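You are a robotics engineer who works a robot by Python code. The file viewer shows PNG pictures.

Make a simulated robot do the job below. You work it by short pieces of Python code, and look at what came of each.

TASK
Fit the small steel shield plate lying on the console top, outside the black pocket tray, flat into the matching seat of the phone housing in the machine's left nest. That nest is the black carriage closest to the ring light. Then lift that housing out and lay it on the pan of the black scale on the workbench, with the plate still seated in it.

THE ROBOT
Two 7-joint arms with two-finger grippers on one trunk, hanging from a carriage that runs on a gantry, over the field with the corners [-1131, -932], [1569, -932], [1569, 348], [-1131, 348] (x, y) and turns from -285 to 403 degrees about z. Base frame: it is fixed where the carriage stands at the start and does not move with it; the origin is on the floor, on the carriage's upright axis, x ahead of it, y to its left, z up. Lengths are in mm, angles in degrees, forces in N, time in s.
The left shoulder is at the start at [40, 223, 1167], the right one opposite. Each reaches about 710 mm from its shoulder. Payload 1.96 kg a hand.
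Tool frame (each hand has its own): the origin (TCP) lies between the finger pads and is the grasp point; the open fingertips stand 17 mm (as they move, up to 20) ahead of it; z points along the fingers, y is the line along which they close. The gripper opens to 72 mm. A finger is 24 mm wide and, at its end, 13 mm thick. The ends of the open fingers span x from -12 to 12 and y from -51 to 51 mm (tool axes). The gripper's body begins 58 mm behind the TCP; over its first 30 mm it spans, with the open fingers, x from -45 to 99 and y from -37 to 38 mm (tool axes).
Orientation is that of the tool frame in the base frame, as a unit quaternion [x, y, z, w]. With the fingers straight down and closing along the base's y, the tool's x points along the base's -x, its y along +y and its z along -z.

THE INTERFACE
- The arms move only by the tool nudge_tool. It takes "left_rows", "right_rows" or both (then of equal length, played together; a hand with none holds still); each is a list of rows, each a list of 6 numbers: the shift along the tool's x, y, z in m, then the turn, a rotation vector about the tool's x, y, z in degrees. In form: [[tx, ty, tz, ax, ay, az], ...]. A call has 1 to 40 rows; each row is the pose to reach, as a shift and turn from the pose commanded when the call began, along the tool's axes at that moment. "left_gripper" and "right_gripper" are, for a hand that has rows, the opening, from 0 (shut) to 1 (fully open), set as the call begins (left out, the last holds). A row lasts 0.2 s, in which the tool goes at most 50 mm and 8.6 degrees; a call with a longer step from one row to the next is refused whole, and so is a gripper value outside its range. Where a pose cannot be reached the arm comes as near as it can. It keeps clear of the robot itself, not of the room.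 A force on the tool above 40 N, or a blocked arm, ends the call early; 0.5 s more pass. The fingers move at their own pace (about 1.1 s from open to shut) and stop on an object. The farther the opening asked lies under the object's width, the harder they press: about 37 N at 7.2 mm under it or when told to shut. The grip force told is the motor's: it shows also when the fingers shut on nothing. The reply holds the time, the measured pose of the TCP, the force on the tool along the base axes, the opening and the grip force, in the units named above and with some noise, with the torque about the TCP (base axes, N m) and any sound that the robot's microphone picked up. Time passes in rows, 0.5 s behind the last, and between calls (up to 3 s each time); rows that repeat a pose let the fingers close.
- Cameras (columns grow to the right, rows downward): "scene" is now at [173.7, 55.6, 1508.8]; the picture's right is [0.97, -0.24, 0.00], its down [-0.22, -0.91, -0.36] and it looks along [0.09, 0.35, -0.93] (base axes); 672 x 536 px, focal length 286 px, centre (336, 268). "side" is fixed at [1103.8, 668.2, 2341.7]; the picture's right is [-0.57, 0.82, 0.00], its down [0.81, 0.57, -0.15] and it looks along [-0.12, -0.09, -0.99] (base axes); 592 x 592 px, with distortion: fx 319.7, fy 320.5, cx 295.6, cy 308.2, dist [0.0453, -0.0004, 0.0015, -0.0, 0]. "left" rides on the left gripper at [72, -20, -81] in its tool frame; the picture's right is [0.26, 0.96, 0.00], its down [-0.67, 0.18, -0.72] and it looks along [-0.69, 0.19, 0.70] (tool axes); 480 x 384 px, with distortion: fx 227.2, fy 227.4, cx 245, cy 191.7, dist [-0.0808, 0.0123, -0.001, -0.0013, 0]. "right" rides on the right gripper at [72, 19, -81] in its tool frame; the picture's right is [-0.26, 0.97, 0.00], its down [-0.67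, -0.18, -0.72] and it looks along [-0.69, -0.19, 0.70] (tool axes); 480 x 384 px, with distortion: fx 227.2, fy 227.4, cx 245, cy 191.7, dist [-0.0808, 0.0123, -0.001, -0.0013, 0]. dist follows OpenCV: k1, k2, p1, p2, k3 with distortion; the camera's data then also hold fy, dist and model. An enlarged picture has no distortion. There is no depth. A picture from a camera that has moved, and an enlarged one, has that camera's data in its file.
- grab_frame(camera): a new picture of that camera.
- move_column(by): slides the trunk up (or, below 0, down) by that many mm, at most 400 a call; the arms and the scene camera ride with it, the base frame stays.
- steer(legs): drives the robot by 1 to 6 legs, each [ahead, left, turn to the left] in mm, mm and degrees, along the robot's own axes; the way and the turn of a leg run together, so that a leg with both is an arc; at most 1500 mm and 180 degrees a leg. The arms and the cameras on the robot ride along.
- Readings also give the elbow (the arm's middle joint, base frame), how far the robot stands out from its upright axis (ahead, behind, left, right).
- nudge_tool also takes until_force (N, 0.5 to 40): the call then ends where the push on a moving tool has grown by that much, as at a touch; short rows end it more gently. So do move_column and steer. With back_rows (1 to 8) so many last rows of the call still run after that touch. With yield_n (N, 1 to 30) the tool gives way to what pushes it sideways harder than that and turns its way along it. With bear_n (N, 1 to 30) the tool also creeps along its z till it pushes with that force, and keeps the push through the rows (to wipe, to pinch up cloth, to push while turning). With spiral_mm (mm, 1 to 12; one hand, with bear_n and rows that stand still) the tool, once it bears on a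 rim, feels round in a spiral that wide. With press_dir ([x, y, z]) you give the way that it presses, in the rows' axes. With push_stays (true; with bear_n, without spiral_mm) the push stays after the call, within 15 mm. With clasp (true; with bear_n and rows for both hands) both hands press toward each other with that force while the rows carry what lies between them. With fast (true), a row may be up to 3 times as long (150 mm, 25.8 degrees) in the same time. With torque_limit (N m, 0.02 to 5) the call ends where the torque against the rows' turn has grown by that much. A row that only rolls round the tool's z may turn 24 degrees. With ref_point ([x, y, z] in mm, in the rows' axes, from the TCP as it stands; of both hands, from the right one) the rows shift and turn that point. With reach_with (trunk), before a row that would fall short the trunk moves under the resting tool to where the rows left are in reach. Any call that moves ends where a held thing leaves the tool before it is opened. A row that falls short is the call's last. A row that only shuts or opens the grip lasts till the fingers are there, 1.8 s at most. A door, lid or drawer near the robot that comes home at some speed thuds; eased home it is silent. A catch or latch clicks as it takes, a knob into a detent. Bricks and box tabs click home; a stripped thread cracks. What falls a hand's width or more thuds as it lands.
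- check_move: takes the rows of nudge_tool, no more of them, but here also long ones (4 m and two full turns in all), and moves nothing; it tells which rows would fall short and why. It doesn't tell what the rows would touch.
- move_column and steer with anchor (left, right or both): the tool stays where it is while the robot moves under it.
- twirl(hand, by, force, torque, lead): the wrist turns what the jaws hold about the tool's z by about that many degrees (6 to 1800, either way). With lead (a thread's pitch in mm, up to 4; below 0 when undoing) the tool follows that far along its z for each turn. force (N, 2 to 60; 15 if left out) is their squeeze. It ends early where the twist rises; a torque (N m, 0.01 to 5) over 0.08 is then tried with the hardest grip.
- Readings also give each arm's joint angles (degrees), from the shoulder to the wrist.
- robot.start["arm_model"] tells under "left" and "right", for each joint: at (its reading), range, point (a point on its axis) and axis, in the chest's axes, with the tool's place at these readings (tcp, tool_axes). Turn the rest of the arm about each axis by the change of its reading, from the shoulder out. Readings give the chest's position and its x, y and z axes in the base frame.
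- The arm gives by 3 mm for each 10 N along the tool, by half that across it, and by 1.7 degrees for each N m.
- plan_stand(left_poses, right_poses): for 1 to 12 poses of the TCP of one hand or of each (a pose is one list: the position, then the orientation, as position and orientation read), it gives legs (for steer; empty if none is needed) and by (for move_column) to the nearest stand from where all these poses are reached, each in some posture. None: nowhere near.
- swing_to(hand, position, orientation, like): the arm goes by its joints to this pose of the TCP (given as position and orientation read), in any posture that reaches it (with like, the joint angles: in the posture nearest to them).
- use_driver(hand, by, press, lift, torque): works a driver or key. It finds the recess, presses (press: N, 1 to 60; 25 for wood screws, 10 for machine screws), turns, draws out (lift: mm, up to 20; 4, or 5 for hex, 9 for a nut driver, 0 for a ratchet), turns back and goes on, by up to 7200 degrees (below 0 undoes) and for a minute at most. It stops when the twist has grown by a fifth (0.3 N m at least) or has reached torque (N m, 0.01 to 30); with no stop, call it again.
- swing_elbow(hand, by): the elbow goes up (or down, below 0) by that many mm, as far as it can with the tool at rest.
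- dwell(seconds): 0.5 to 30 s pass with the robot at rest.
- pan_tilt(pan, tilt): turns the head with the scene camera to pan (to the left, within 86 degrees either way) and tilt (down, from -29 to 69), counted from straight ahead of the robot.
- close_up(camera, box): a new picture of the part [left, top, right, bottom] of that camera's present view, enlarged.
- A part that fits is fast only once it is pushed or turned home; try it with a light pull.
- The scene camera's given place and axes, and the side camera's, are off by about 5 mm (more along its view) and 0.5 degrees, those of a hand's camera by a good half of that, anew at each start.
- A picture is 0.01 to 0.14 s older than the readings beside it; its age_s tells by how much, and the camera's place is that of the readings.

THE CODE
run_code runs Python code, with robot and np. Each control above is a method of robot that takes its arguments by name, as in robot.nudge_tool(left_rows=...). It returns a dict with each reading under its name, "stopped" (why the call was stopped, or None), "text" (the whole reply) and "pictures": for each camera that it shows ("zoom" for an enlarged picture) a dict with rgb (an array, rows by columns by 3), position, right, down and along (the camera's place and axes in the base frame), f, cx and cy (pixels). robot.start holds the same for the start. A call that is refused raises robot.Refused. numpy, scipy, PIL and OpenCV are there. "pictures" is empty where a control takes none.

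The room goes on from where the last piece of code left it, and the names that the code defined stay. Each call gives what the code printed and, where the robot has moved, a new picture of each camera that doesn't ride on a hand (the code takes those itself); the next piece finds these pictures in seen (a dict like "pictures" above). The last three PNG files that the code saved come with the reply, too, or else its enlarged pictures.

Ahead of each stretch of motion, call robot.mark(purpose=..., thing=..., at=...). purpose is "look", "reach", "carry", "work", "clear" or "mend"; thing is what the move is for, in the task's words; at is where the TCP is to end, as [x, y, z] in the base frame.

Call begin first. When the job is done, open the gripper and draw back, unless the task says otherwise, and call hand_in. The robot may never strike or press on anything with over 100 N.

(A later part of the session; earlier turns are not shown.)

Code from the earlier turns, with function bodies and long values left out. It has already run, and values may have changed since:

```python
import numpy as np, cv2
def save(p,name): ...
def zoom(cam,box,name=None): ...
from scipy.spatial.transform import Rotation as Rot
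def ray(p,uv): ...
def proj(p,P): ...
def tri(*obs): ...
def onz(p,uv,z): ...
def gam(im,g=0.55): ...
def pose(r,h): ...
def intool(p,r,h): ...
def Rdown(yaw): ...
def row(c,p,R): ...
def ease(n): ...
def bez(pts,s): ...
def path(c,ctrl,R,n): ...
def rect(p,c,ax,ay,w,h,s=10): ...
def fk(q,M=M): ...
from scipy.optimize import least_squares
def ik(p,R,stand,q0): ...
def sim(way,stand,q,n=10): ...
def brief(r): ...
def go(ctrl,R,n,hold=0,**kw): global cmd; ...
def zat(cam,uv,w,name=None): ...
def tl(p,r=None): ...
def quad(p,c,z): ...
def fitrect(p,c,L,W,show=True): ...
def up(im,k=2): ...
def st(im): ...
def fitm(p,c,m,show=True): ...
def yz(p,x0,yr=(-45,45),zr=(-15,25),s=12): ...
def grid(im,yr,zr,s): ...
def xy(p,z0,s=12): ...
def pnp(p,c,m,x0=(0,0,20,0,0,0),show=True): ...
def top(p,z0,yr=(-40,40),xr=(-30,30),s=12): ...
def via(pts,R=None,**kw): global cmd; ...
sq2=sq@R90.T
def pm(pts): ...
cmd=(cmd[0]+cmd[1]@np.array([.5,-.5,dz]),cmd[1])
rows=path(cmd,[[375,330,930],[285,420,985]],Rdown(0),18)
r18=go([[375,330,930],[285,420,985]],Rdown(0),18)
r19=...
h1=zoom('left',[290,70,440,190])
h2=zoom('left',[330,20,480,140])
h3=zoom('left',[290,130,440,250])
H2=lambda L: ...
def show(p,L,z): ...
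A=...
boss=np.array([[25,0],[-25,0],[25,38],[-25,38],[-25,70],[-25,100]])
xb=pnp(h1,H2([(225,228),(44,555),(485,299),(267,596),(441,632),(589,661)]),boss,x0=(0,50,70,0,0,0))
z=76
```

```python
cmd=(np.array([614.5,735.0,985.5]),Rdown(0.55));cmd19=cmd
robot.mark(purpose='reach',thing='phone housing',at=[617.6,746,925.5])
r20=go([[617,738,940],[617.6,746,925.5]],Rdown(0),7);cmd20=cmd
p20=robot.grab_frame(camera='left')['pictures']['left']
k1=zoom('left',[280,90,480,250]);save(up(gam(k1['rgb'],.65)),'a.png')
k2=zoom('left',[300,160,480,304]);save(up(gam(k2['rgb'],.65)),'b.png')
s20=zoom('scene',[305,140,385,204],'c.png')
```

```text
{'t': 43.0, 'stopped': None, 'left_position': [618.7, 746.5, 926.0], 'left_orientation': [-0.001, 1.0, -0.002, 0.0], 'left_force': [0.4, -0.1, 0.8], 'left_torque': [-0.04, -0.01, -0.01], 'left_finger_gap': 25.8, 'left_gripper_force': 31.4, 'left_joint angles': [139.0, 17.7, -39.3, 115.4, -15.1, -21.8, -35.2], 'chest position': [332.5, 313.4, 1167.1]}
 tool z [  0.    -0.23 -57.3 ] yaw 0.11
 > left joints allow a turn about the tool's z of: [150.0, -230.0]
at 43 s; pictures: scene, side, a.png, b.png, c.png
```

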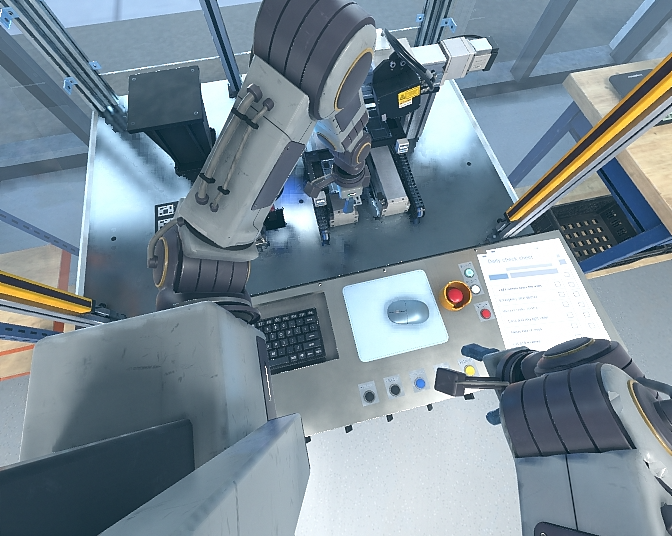

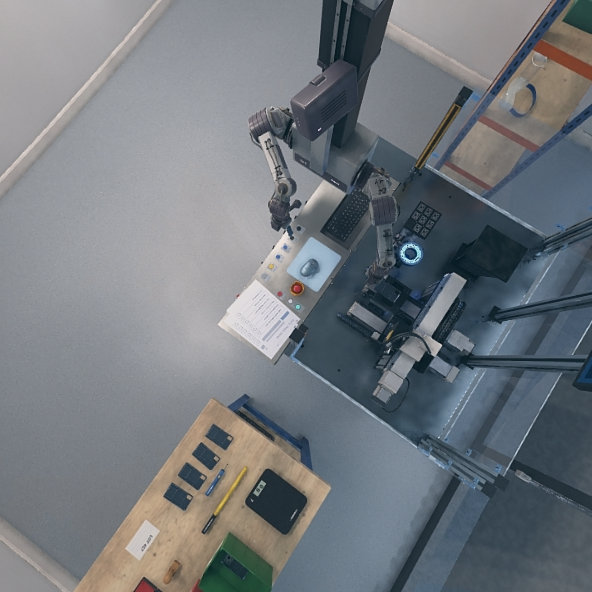

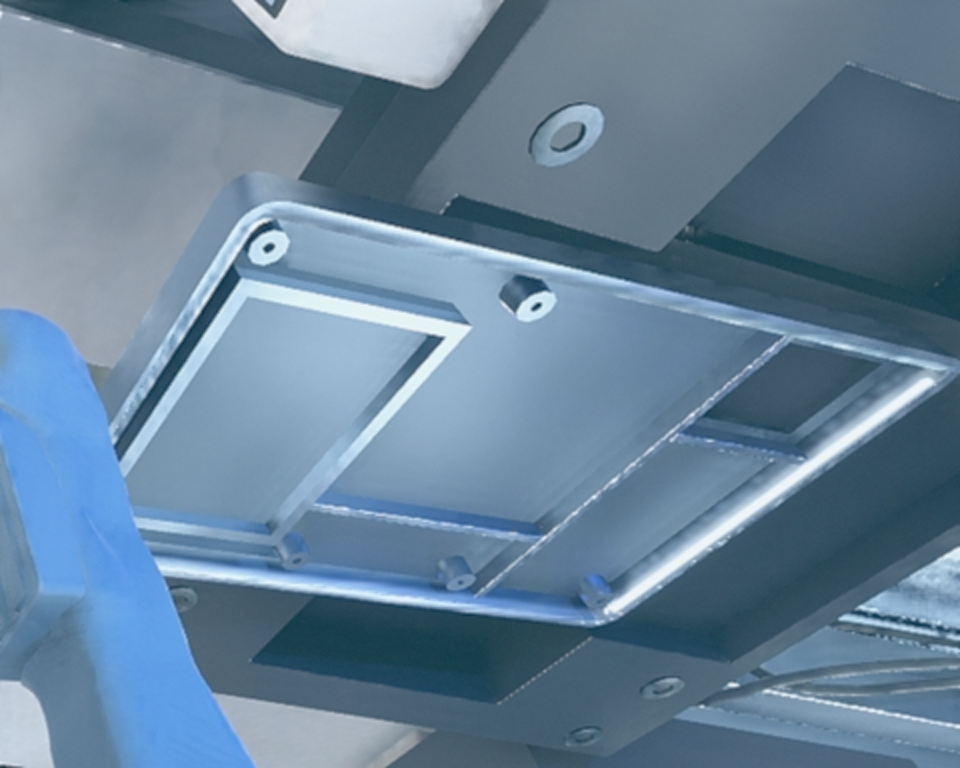

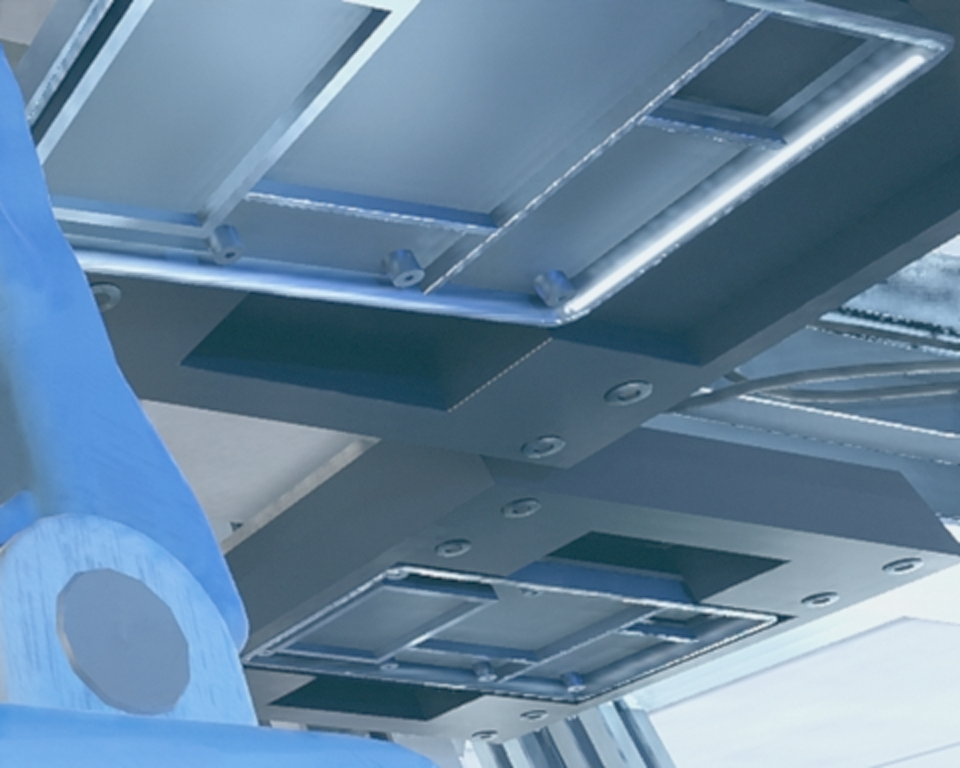

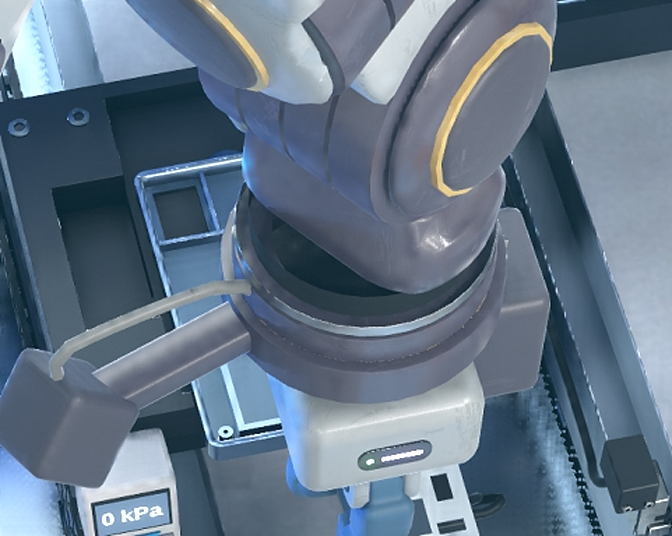

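```python
# two-view fit of the nest's top plane
o1=[(h1,(502,120)),(h1,(402,186)),(h1,(607,246)),(h1,(752,53)),(h3,(231,365)),(h3,(503,423)),(h3,(597,335)),(h3,(749,367)),(h3,(679,402)),(h3,(603,470))]
o2=[(k1,(567,134)),(k1,(456,196)),(k1,(661,250)),(k1,(849,64)),(k2,(181,364)),(k2,(448,409)),(k2,(553,338)),(k2,(700,366)),(k2,(629,392)),(k2,(543,447))]
def pl(o,z): return np.array([onz(tl(p),H2([uv])[0],z) for p,uv in o])
def pnpo(o,m,x0):
    def f(x):
        P=Rot.from_rotvec(x[3:],degrees=True).apply(m)+x[:3]
        return np.concatenate([proj(tl(p),Pi)[0]-H2([uv])[0] for (p,uv),Pi in zip(o,P)])
    s=least_squares(f,x0);print(s.x,'res',np.abs(s.fun).max().round(2));return s.x
for z in [78,80,82]:
    m=pl(o1,z);c=m.mean(0);x=pnpo(o2,m-c,(0,100,20,0,0,0));print(z,'shift',c-x[:3])
xb2=pnp(k1,H2([(268,247),(536,306),(295,559),(460,580),(600,599)]),boss[[0,2,3,4,5]],x0=(0,50,15,0,0,0))
print(pl(o2,20.5))
print(show(k1,[(406,203),(545,5)],20.5))
```

```text
[ -7.83 119.82  19.39  -0.19  -0.02  -0.41] res 1.61
78 shift [-4.77 11.57 58.61]
[ -8.83 121.57  20.65  -0.19  -0.02  -0.41] res 1.61
80 shift [-4.83 11.72 59.35]
[ -9.83 123.32  21.91  -0.19  -0.02  -0.41] res 1.61
82 shift [-4.89 11.86 60.09]
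[ 2.8  40.82 14.09  4.4   0.62  0.08] res 0.19
[[ 45.75  68.8   20.5 ]
 [ 36.27  62.24  20.5 ]
 [ 36.73  90.93  20.5 ]
 [ 59.7   91.18  20.5 ]
 [-53.05  91.13  20.5 ]
 [-52.98 144.87  20.5 ]
 [-30.34 145.85  20.5 ]
 [-30.41 176.26  20.5 ]
 [-40.02 171.39  20.5 ]
 [-59.37 171.61  20.5 ]]
[[34.   57.28 20.5 ]
 [56.22 56.34 20.5 ]]
at 43 s; pictures: none, as the robot has not moved
```

```python
robot.mark(purpose='work',thing='phone housing',at=[616.4,788,922])
pts=[[617.2,747.5,924],[616.6,750,922.5],[616.4,753.5,922]]+[[616.4,y,922] for y in list(np.arange(757,782,3.5))+[784,786,787.3,788]]
r21=via(pts,until_force=4)
p21=robot.grab_frame(camera='left')['pictures']['left']
k3=zoom('left',[260,90,480,266]);save(up(gam(k3['rgb'],.65)),'a.png')
s21=zoom('scene',[305,135,385,199],'c.png')
```

```text
{'t': 46.1, 'stopped': "stopped in row 13 (left hand): the force on the tool changed by as much as was asked; the commanded pose now lies on the row's line, as far along as the tool got", 'left_position': [616.2, 782.2, 923.3], 'left_orientation': [-0.001, 1.0, -0.001, 0.0], 'left_force': [1.0, 0.3, 2.3], 'left_torque': [0.06, -0.01, 0.02], 'left_finger_gap': 25.8, 'left_gripper_force': 31.1, 'left_joint angles': [137.3, 22.2, -42.5, 109.0, -16.3, -24.9, -38.4], 'chest position': [332.6, 313.6, 1167.1]}
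 tool z [  0.    -0.11 -57.3 ] yaw 0.11
 > left joints allow a turn about the tool's z of: [150.0, -240.0]
 > stopped in row 13 (left hand): the force on the tool changed by as much as was asked; the commanded pose now lies on the row's line, as far along as the tool got
at 46 s; pictures: scene, side, a.png, c.png
```

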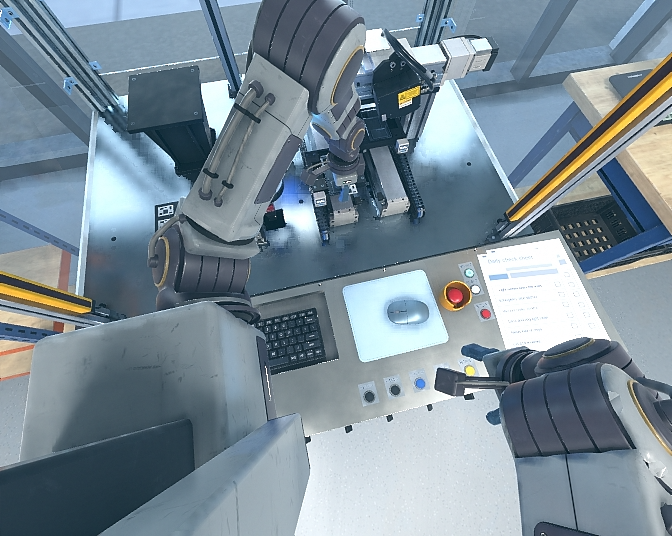

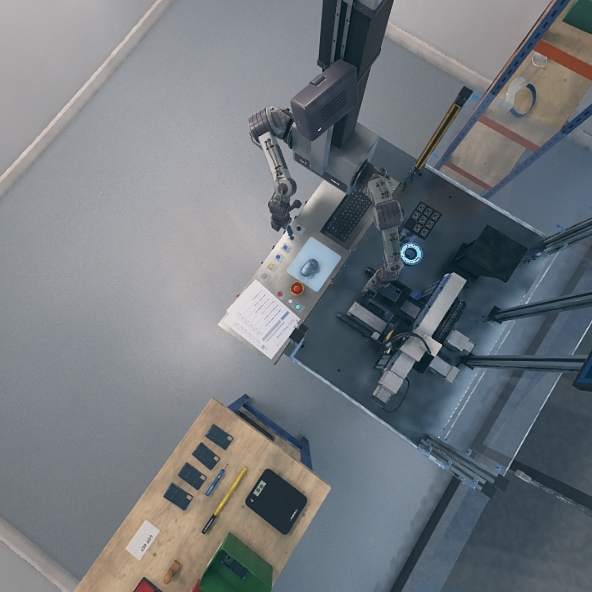

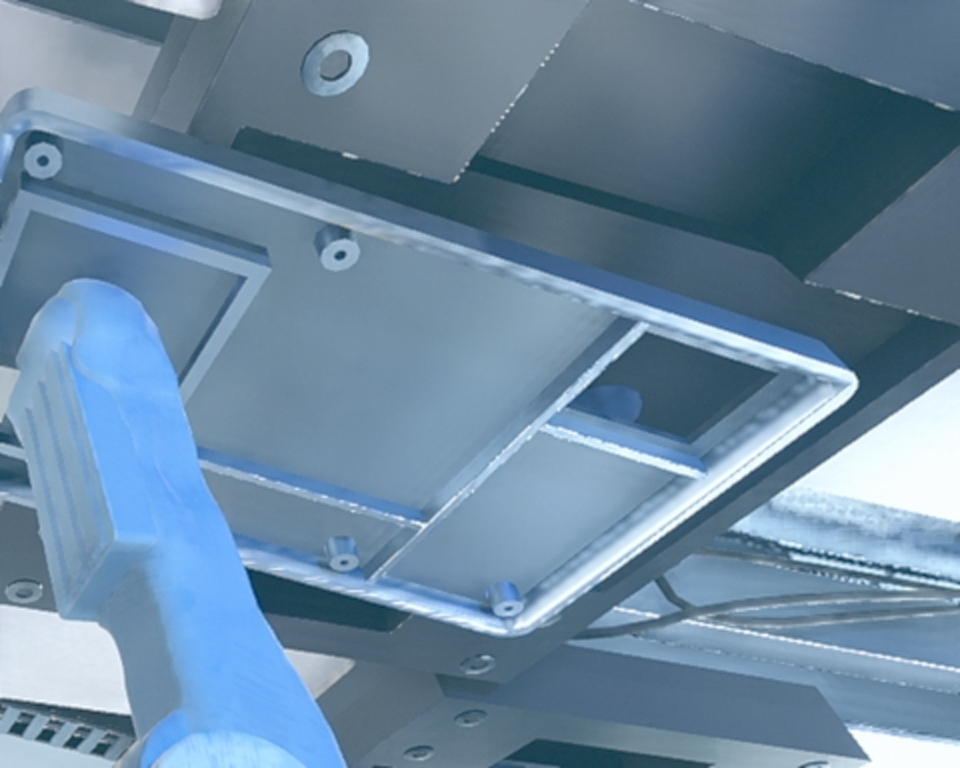

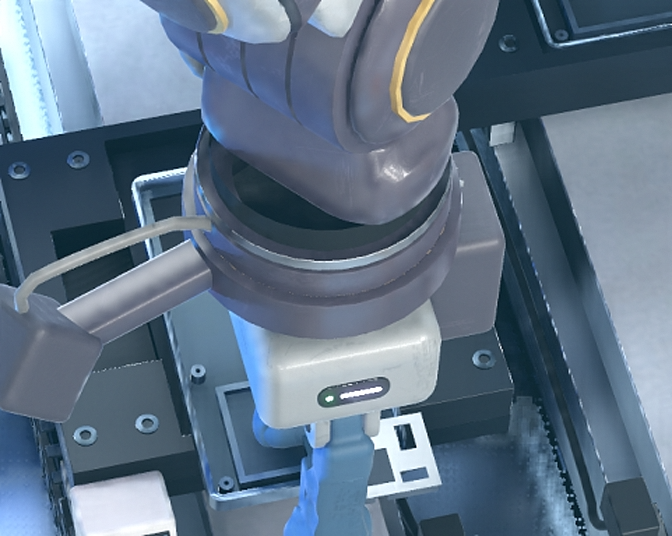

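```python
xb3=pnp(k3,H2([(43,161),(340,255),(346,562),(509,608)]),boss[[0,2,4,5]],x0=(0,10,15,0,0,0))
m=pl(o1,80);c=m.mean(0)
idx=[0,1,2,8]
xn=pnpo([(k3,(336,64)),(k3,(242,126)),(k3,(452,183)),(k3,(478,664))],(m-c)[idx],(0,80,17,0,0,0))
print(Rot.from_rotvec(xn[3:],degrees=True).apply(m-c)+xn[:3])
print(show(k3,[(187,133),(242,126),(452,183),(806,281)],17.5))
k4=zoom('left',[170,80,370,240]);save(up(gam(k4['rgb'],.7)),'a.png')
d21=zoom('side',[362,262,418,318],'b.png')
save(top(k4,6,xr=(-40,20)),'c.png')
```

```text
[ 0.81  5.42 15.21 -7.12  0.1  -0.26] res 0.4
[-13.2   77.85  10.15   6.77  -8.82   5.45] res 5.86
[[ 46.32  30.95  13.12]
 [ 37.49  23.56  10.86]
 [ 34.79  52.55  14.13]
 [ 57.36  54.36  17.75]
 [-53.6   43.85  -0.22]
 [-59.35  97.14   5.68]
 [-37.46  99.97   9.32]
 [-40.06 129.8   12.72]
 [-49.59 123.95  10.55]
 [-67.93 122.41   7.6 ]]
[[ 32.48  20.94  17.5 ]
 [ 34.95  26.73  17.5 ]
 [ 35.12  55.11  17.5 ]
 [ 35.22 110.32  17.5 ]]
at 46 s; pictures: a.png, b.png, c.png
```

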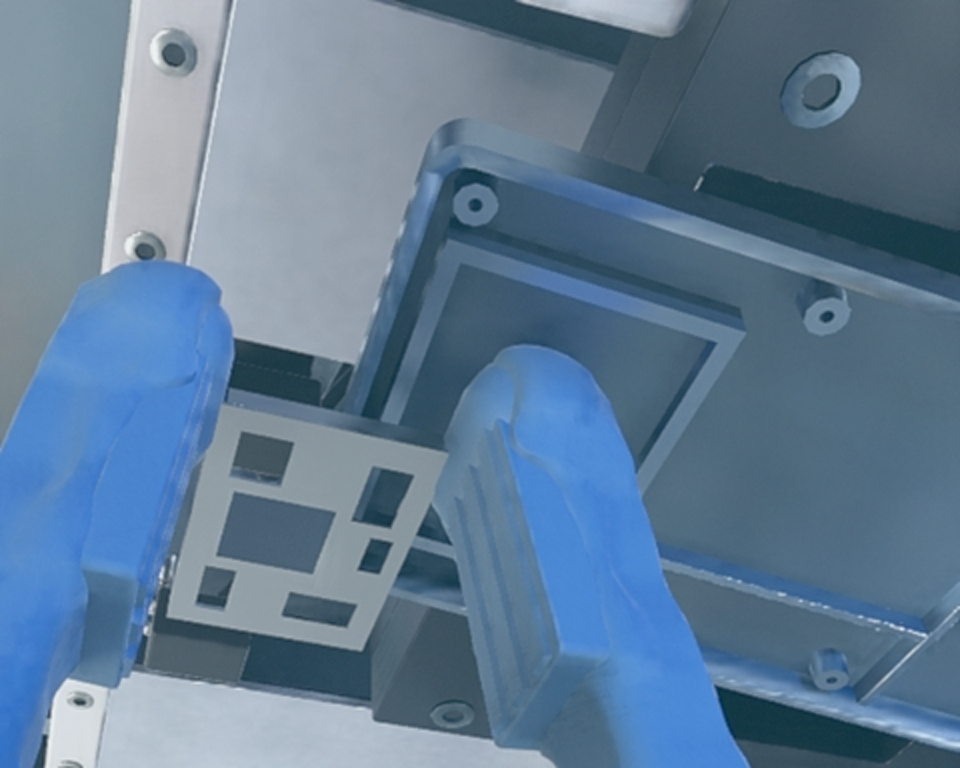

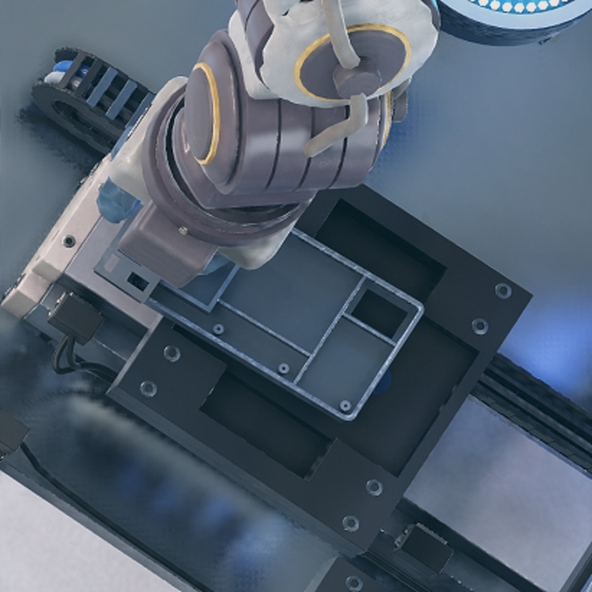

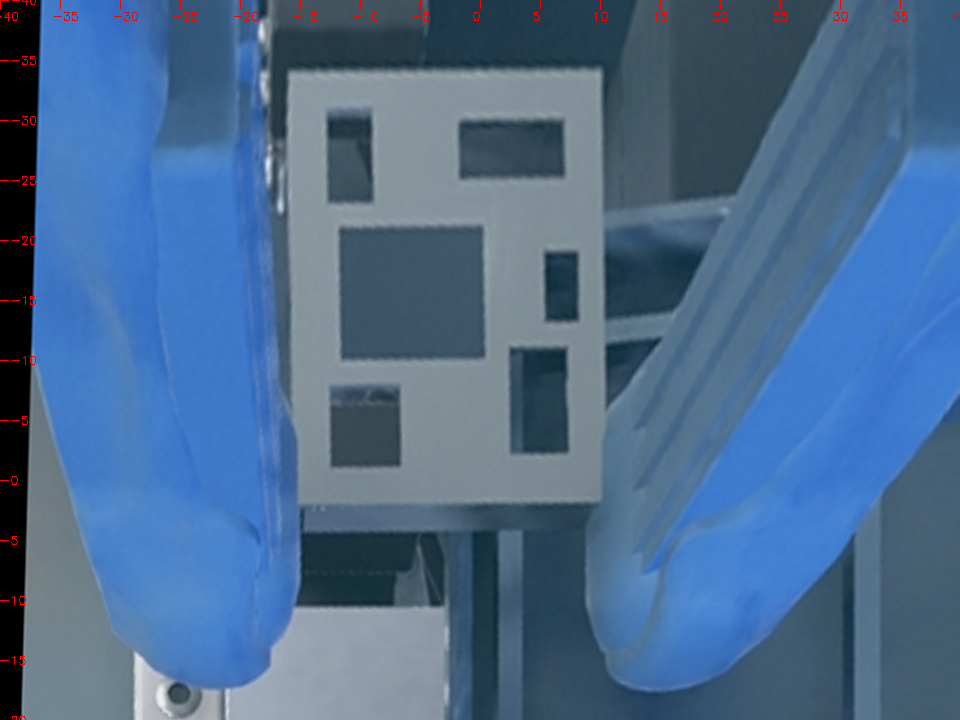

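```python
idx=[0,1,2,9]
xn=pnpo([(k3,(336,64)),(k3,(242,126)),(k3,(452,183)),(k3,(478,664))],(m-c)[idx],(0,80,17,0,0,0))
print(Rot.from_rotvec(xn[3:],degrees=True).apply(m-c)[:4]+xn[:3])
k5=zoom('left',[245,98,335,170]);save(up(gam(k5['rgb'],.6)),'a.png')
k6=zoom('left',[285,115,365,179]);save(up(gam(k6['rgb'],.6)),'b.png')
s21b=zoom('scene',[322,174,362,206],'c.png')
```

```text
[-12.08  88.02  20.74  -1.28  -0.44  -0.15] res 0.25
[[42.8  35.7  22.33]
 [33.1  29.08 22.4 ]
 [33.52 58.37 21.75]
 [56.44 58.17 21.93]]
at 46 s; pictures: a.png, b.png, c.png
```

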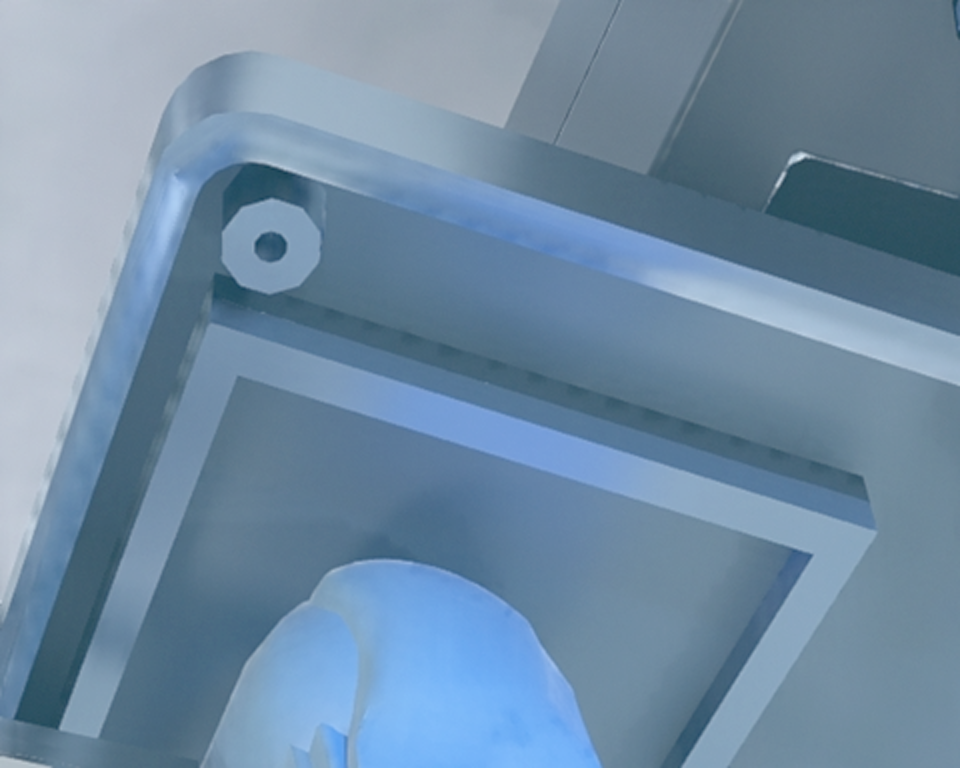

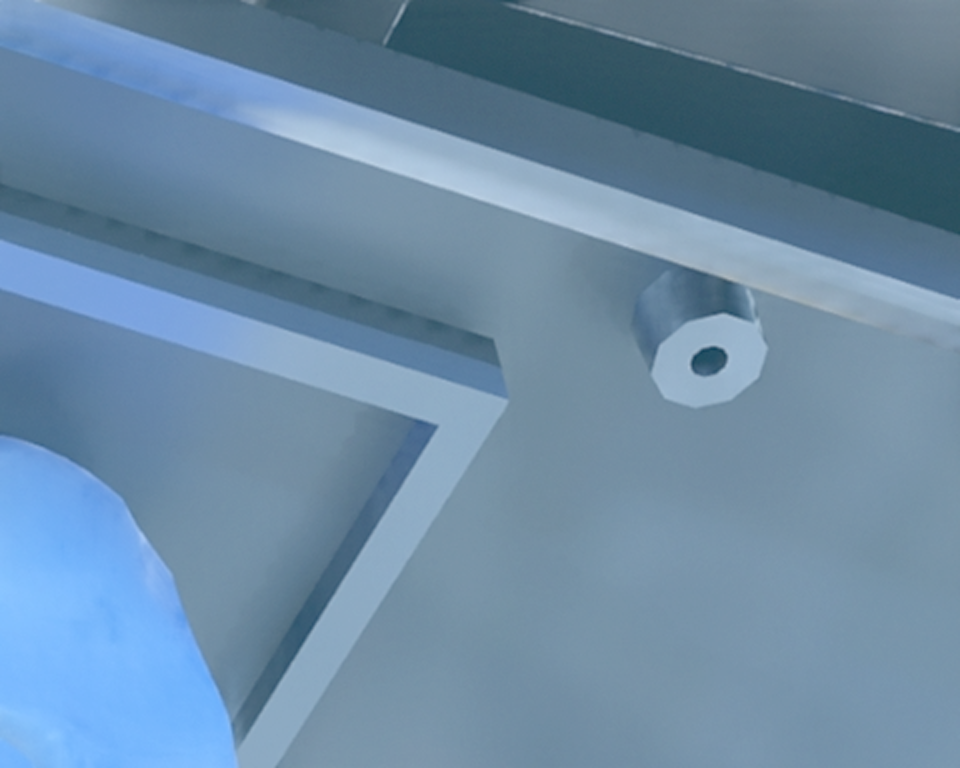

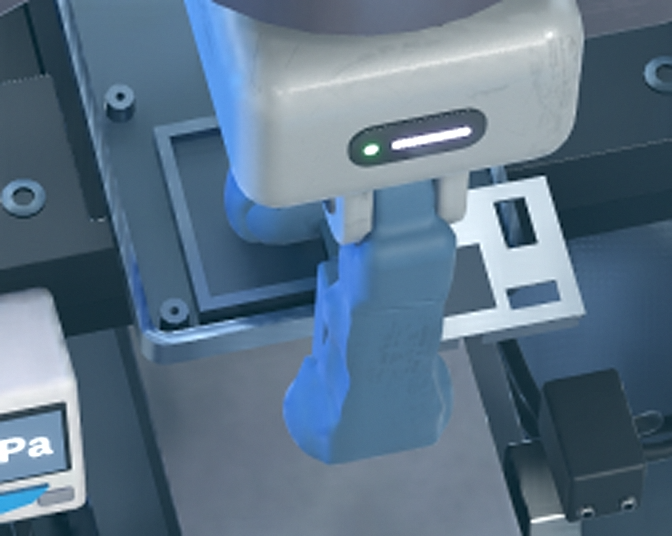

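```python
pm2=np.array([[18,-13],[18,13],[-18,13],[-18,-13]],float)
xp=pnp(k4,H2([(446,451),(363,650),(167,617),(334,514),(313,573),(216,556),(233,493)]),np.r_[pm2[1:],sq2],x0=(-16,-3,6,0,0,0))
xp4=fitm(k4,H2([(446,451),(363,650),(167,617),(334,514),(313,573),(216,556),(233,493)]),np.r_[pm2[1:],sq2])
PL=Rot.from_euler('z',xp4[3],degrees=True).apply(np.c_[pm2,np.zeros(4)])+xp4[:3];print(PL)
def align(p,r,P,uv):
    q=intool(p,r,'left');q['position']=q['position']+np.array([1,-2.6,-4.5])
    o=q['position'].copy()
    def f(x):
        q['position']=o+x[0]*q['right']+x[1]*q['down'];return (proj(q,P)-np.array(uv)).ravel()
    s=least_squares(f,[0,0]);f(s.x);print('align',s.x,s.fun);return q
sA=align(s21b,r21,PL[[2,3]],[(545,177),(586,314)])
def same(q,p):
    w=dict(q)
    for k in ['f','cx','cy','rgb']: w[k]=p[k]
    return w
sB=same(sA,s21)
K4=tl(k4);K3=tl(k3);K5=tl(k5)
for n,a,b in [('boss0',(K4,(476,204)),(sA,(174,311))),('boss2',(K4,(827,316)),(sA,(119,97))),('seat far',(K5,(876,531)),(sA,(153,127))),('seat near',(K5,(210,322)),(sA,(198,313))),('screw',(K4,(821,90)),(sA,(23,198))),('screwR',(K4,(452,715)),(sB,(483,358))),('pocket',(K4,(708,165)),(sA,(90,218))),('notch',(K3,(452,183)),(sA,(49,75)))]:
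    print(n,tri((a[0],H2([a[1]])[0]),b))
```

```text
[-17.27  -2.51   7.11   0.38  -0.39  -0.21] res 1.35
[-16.97  -2.58   6.8   -0.41] res 1.25
[[  0.93 -15.71   6.8 ]
 [  1.12  10.29   6.8 ]
 [-34.88  10.55   6.8 ]
 [-35.07 -15.45   6.8 ]]
align [-5.28  9.02] [-1.79  1.24  1.76 -1.22]
boss0 (array([26.01,  5.3 , 14.62]), np.float64(0.21312579603714882))
boss2 (array([25.81, 43.5 , 10.34]), np.float64(0.4729262573479441))
seat far (array([21.99, 36.28,  9.95]), np.float64(0.48783955722867806))
seat near (array([22.43,  3.52, 13.62]), np.float64(0.006601931341060324))
screw (array([44.36, 32.37, 15.6 ]), np.float64(0.38484181719145266))
screwR (array([-62.12,  33.73,  18.28]), np.float64(0.5616366121806559))
pocket (array([34.92, 26.2 , 15.89]), np.float64(0.5201842782004493))
notch (array([34.51, 56.67, 18.58]), np.float64(0.5948789649825917))
at 46 s; pictures: none, as the robot has not moved
```

```python
cmd=(np.array([616.4,782.0,922.0]),Rdown(0))
robot.mark(purpose='mend',thing='phone housing',at=[616.4,782,936])
r22=via([[616.4,782,z] for z in [922.5,923,923.4,923.8,924.3,925,926.2,928.5,932,936]]);cmd22=cmd
m1=zoom('left',[235,80,455,256]);save(up(gam(m1['rgb'],.65)),'a.png')
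m2=zoom('left',[240,90,370,194]);save(up(gam(m2['rgb'],.65)),'b.png')
```

```text
{'t': 48.6, 'stopped': None, 'left_position': [615.9, 780.9, 935.1], 'left_orientation': [0.0, 1.0, -0.002, 0.0], 'left_force': [0.6, 0.2, 0.1], 'left_torque': [0.05, 0.0, -0.02], 'left_finger_gap': 25.8, 'left_gripper_force': 31.2, 'left_joint angles': [139.6, 21.0, -43.6, 109.8, -16.5, -26.6, -38.5], 'chest position': [332.5, 313.4, 1167.1]}
 tool z [  0.    -0.23 -57.3 ] yaw 0.0
 > left joints allow a turn about the tool's z of: [150.0, -240.0]
at 49 s; pictures: scene, side, a.png, b.png
```

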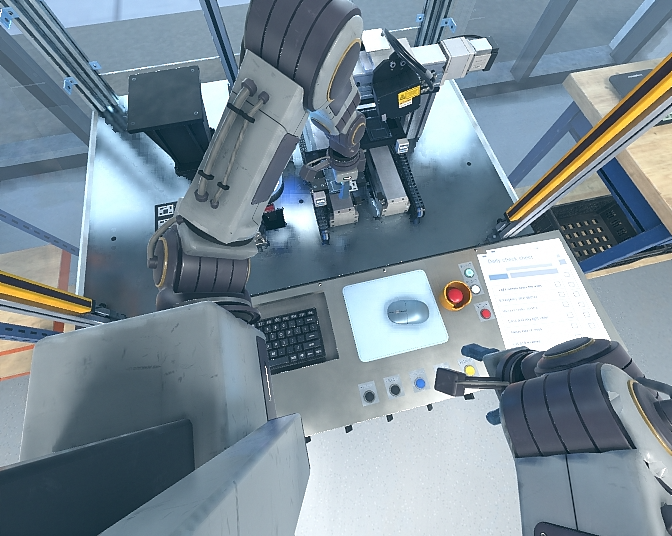

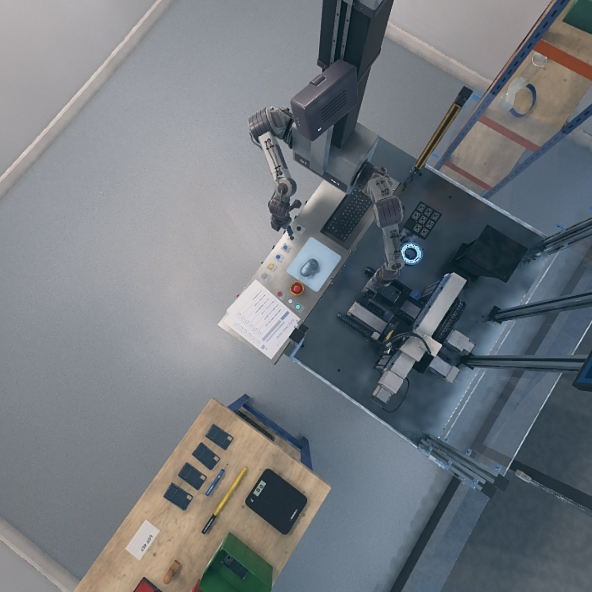

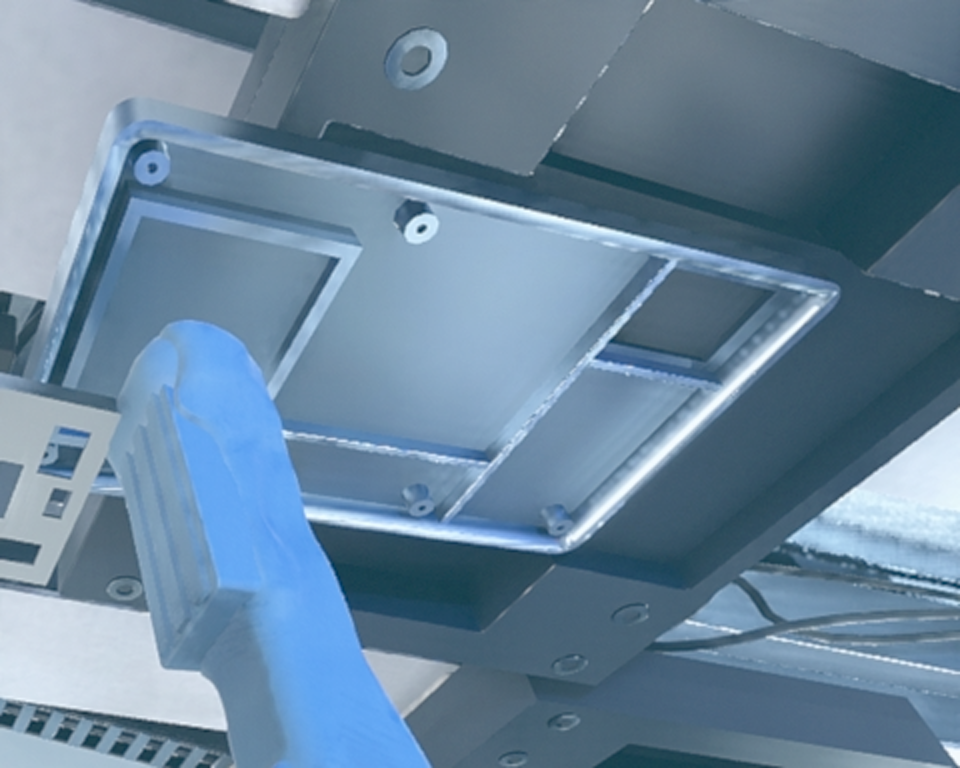

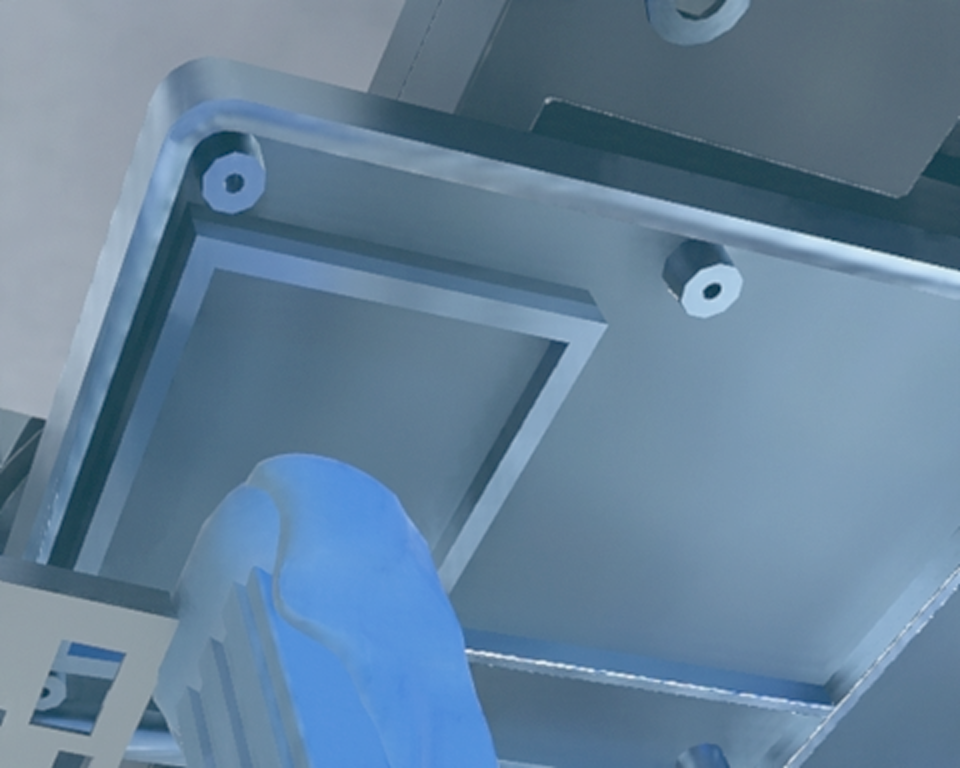

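```python
# names: b0..b5 bosses; o/i = seat outer/inner top corners: nf(near x, front) nr ff fr ; 'fl' inner floor points
views=[
 [(h1,'b0',(225,228)),(h1,'b1',(44,555)),(h1,'b2',(485,299)),(h1,'b3',(267,596)),(h1,'b4',(441,632)),(h1,'b5',(589,661)),(h1,'onf',(199,261)),(h1,'onr',(423,319)),(h1,'ofr',(243,577)),(h1,'off',(48,542)),(h1,'inf',(208,279)),(h1,'inr',(401,329)),(h1,'ifr',(241,563)),(h1,'iff',(68,533))],
 [(k1,'b0',(268,247)),(k1,'b2',(536,306)),(k1,'b3',(295,559)),(k1,'b4',(460,580)),(k1,'b5',(600,599)),(k1,'onf',(242,277)),(k1,'onr',(473,326)),(k1,'inf',(247,296)),(k1,'inr',(445,338)),(k1,'ifr',(273,538))],
 [(k5,'b0',(271,246)),(k6,'b2',(709,361)),(k4,'b4',(833,679)),(k3,'b5',(509,608)),(k5,'onf',(210,322)),(k5,'onr',(877,531)),(k5,'inf',(238,376)),(k5,'inr',(812,554)),(k6,'onr',(510,400)),(k6,'inr',(438,426))],
 [(m2,'b0',(234,182)),(m2,'b2',(712,290)),(m2,'b1',(47,692)),(m1,'b4',(421,507)),(m1,'b5',(561,527)),(m2,'onf',(195,233)),(m2,'onr',(608,323)),(m2,'inf',(216,268)),(m2,'inr',(569,343))]]
def hmodel(g):
    y2,y4,y5,sx,sy,sz,L,W,w=g
    d={'b0':[25,0,0],'b1':[-25,0,0],'b2':[25,y2,0],'b3':[-25,y2,0],'b4':[-25,y4,0],'b5':[-25,y5,0]}
    for k,e in [('o',w),('i',0)]:
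        for a,s in [('n',1),('f',-1)]:
            for b,t in [('f',-1),('r',1)]: d[k+a+b]=[sx+s*(L/2+e),sy+t*(W/2+e),sz]
    return {k:np.array(v,float) for k,v in d.items()}
def Tm(x): 
    T=np.eye(4);T[:3,:3]=Rot.from_rotvec(x[3:],degrees=True).as_matrix();T[:3,3]=x[:3];return T
def ap(T,P): return np.array(P,float)@T[:3,:3].T+T[:3,3]
def res(v,d,x): return np.concatenate([proj(tl(p),ap(Tm(x),d[n]))[0]-H2([uv])[0] for p,n,uv in v])
def f(z):
    d=hmodel(z[:9]);return np.concatenate([res(v,d,z[9+6*i:15+6*i]) for i,v in enumerate(views)]+[[z[3]*10]])
s=least_squares(f,np.r_[38,70,100,0,15,-1,38,28,2,xb,xb2,xb3,[1,5,24,4,0,0]])
print(s.x[:9],np.abs(s.fun).max());print(s.x[9:].reshape(-1,6))
HG=s.x[:9];HM=hmodel(HG);xh22=s.x[-6:]
# seat depth from k6: inner floor line on the rear wall
T3=Tm(s.x[21:27]);Ti=np.linalg.inv(T3)
def hray(p,uv,Ti):
    o,d=ray(tl(p),H2([uv])[0]);return ap(Ti,o),Ti[:3,:3]@d
for uv in [(417,419),(232,718)]:
    o,d=hray(k6,uv,Ti);print('floor',o+d*(HM['inr'][1]-o[1])/d[1])
o,d=hray(k6,(493,338),Ti);print('plinth foot',o+d*(HM['onr'][0]-o[0])/d[0])
pz=zoom('left',[195,155,275,219]);save(up(gam(pz['rgb'],.8)),'a.png')
```

```text
[37.92 69.6  99.26 -0.01 14.61 -1.35 38.5  28.25  2.12] 1.2759045705598737
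[[-1.83 53.5  74.33  4.36  0.31  0.32]
 [ 2.57 41.17 14.37  4.25  0.25 -0.1 ]
 [ 0.67  5.69 15.8  -7.85  0.7  -0.54]
 [ 0.53  7.4  24.62  4.05  0.02 -0.44]]
floor [17.96 28.74  0.98]
floor [-0.21 28.74  1.25]
plinth foot [21.35 30.74  3.4 ]
at 49 s; pictures: a.png
```

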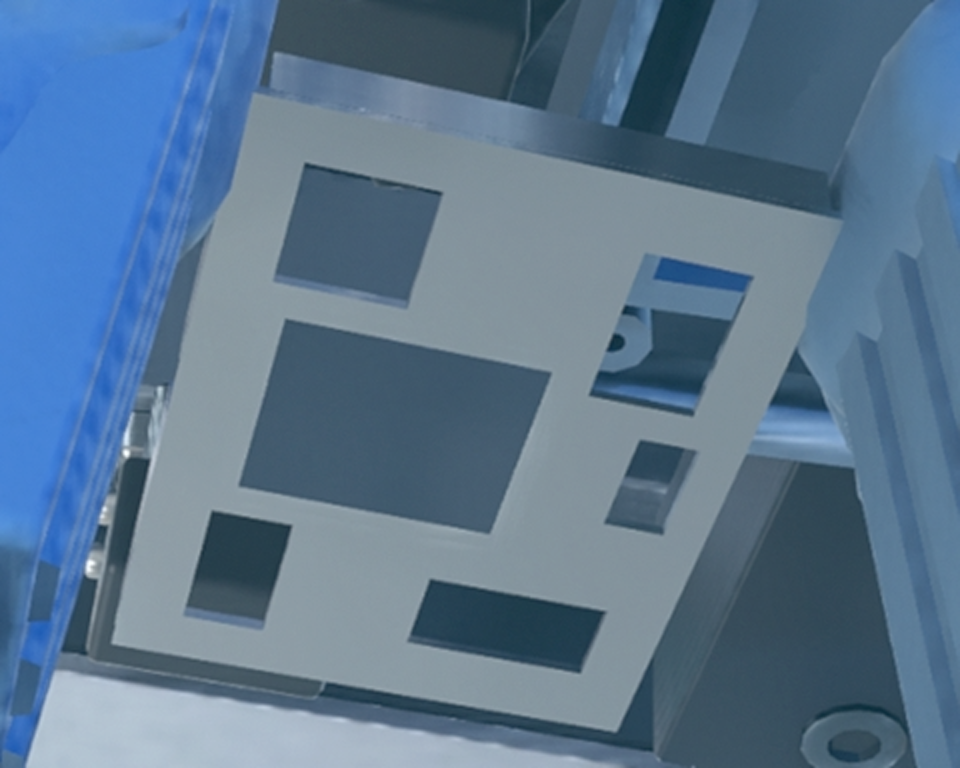

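```python
cP=H2([(842,220),(617,731),(112,641),(551,373),(490,534),(239,486),(286,319)]);mP=np.r_[pm2[1:],sq2]
xp=pnp(pz,cP,mP,x0=(-16,-3,6,0,0,0));xp4=fitm(pz,cP,mP);fitm(pz,cP[:3],mP[:3])
TP=Tm(np.r_[xp4[:3],0,0,xp4[3]])
OFF=np.array([1,-2.6,-4.5])       # true TCP in the camera's nominal tool frame
def Tw(c):
    T=np.eye(4);T[:3,:3]=c[1];T[:3,3]=c[0]-c[1]@OFF;return T
def unTw(T): return (T[:3,3]+T[:3,:3]@OFF,T[:3,:3].copy())
TH=2.6;FLOOR=1.05
def plate_goal(alpha,gap,h,dy=0):
    R=Rot.from_euler('y',alpha,degrees=True).as_matrix()
    e=np.array([-HG[6]/2+gap,HG[4]+dy,FLOOR-h])
    T=np.eye(4);T[:3,:3]=R;T[:3,3]=e-R@np.array([-18,0,TH]);return T
WH=Tw(cmd)@Tm(xh22)
for h in [7,0]:
    g=unTw(WH@plate_goal(22,2.5,h)@np.linalg.inv(TP));print(h,g[0],Rot.from_matrix(cmd[1].T@g[1]).as_rotvec(degrees=True))
Tt=plate_goal(22,2.5,0)@np.linalg.inv(TP)
print('tip sphere centres in housing frame',ap(Tt,[[-4.7,-22.2,8.5],[-4.7,17,8.5]]))
g=unTw(WH@plate_goal(22,2.5,6)@np.linalg.inv(TP))
print(robot.check_move(left_rows=path(cmd,[g[0]+[0,0,8],g[0]],g[1],8))['text'])
```

```text
[-16.99  -2.43   6.89   0.1   -0.4    0.45] res 2.03
[-16.73  -2.49   6.61   0.32] res 2.35
[-16.43  -2.73   6.36   0.1 ] res 1.01
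7 [605.52 808.55 937.84] [ 4.02 22.02  0.03]
0 [605.52 808.05 930.86] [ 4.02 22.02  0.03]
tip sphere centres in housing frame [[ 10.72  -5.17 -10.82]
 [ 10.93  34.03 -10.9 ]]
every row is in reach
at 49 s; pictures: scene, side
```

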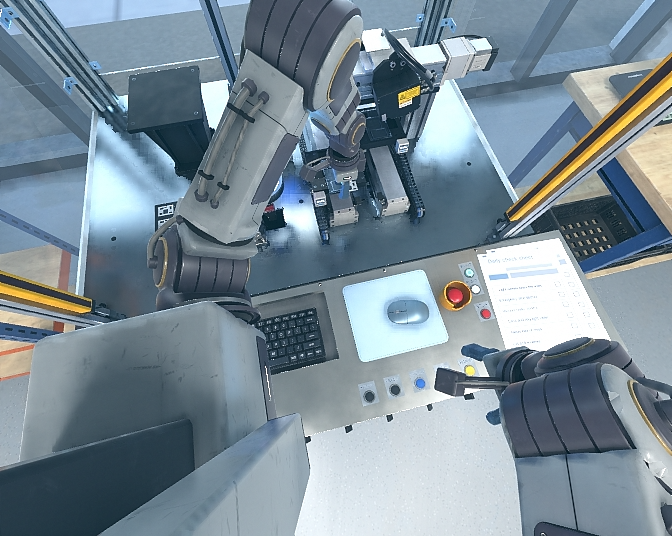

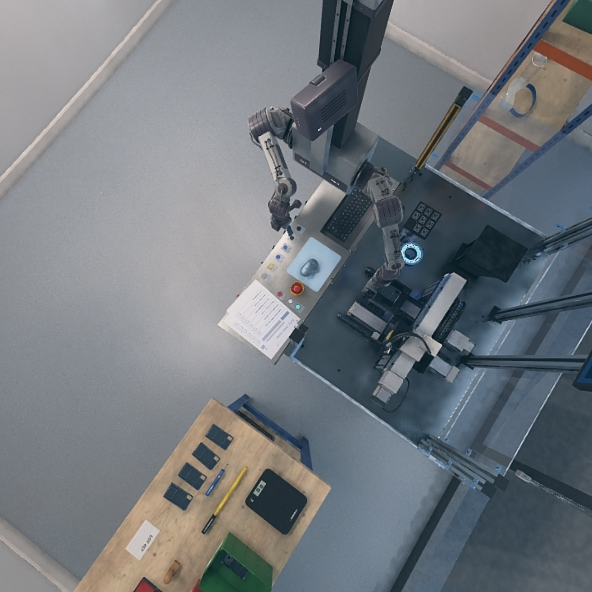

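```python
TP=Tm(np.array([-16.3,-2.75,6.15,0,0,0.4]))
g=unTw(WH@plate_goal(21,2.8,5.5)@np.linalg.inv(TP))
robot.mark(purpose='carry',thing='steel shield plate',at=[607,808,930.5])
r23=go([cmd[0]+[-4,10,6],g[0]+[0,0,6],g[0]],g[1],9)
n1=zoom('left',[170,130,340,266]);save(up(gam(n1['rgb'],.65)),'a.png')
n2=zoom('left',[270,160,480,328]);save(up(gam(n2['rgb'],.65)),'b.png')
s23=zoom('scene',[318,166,362,201],'c.png')
```

```text
{'t': 50.8, 'stopped': None, 'left_position': [605.8, 809.0, 936.1], 'left_orientation': [-0.002, 0.983, -0.034, -0.182], 'left_force': [-0.1, -0.2, 0.5], 'left_torque': [0.02, 0.01, -0.02], 'left_finger_gap': 25.8, 'left_gripper_force': 32.0, 'left_joint angles': [127.4, 22.9, -41.1, 90.1, -13.7, -53.9, -35.9], 'chest position': [332.5, 313.4, 1167.1]}
 tool z [-20.48  -3.87 -53.37] yaw 0.94
 > left joints allow a turn about the tool's z of: [170.0, -260.0]
at 51 s; pictures: scene, side, a.png, b.png, c.png
```

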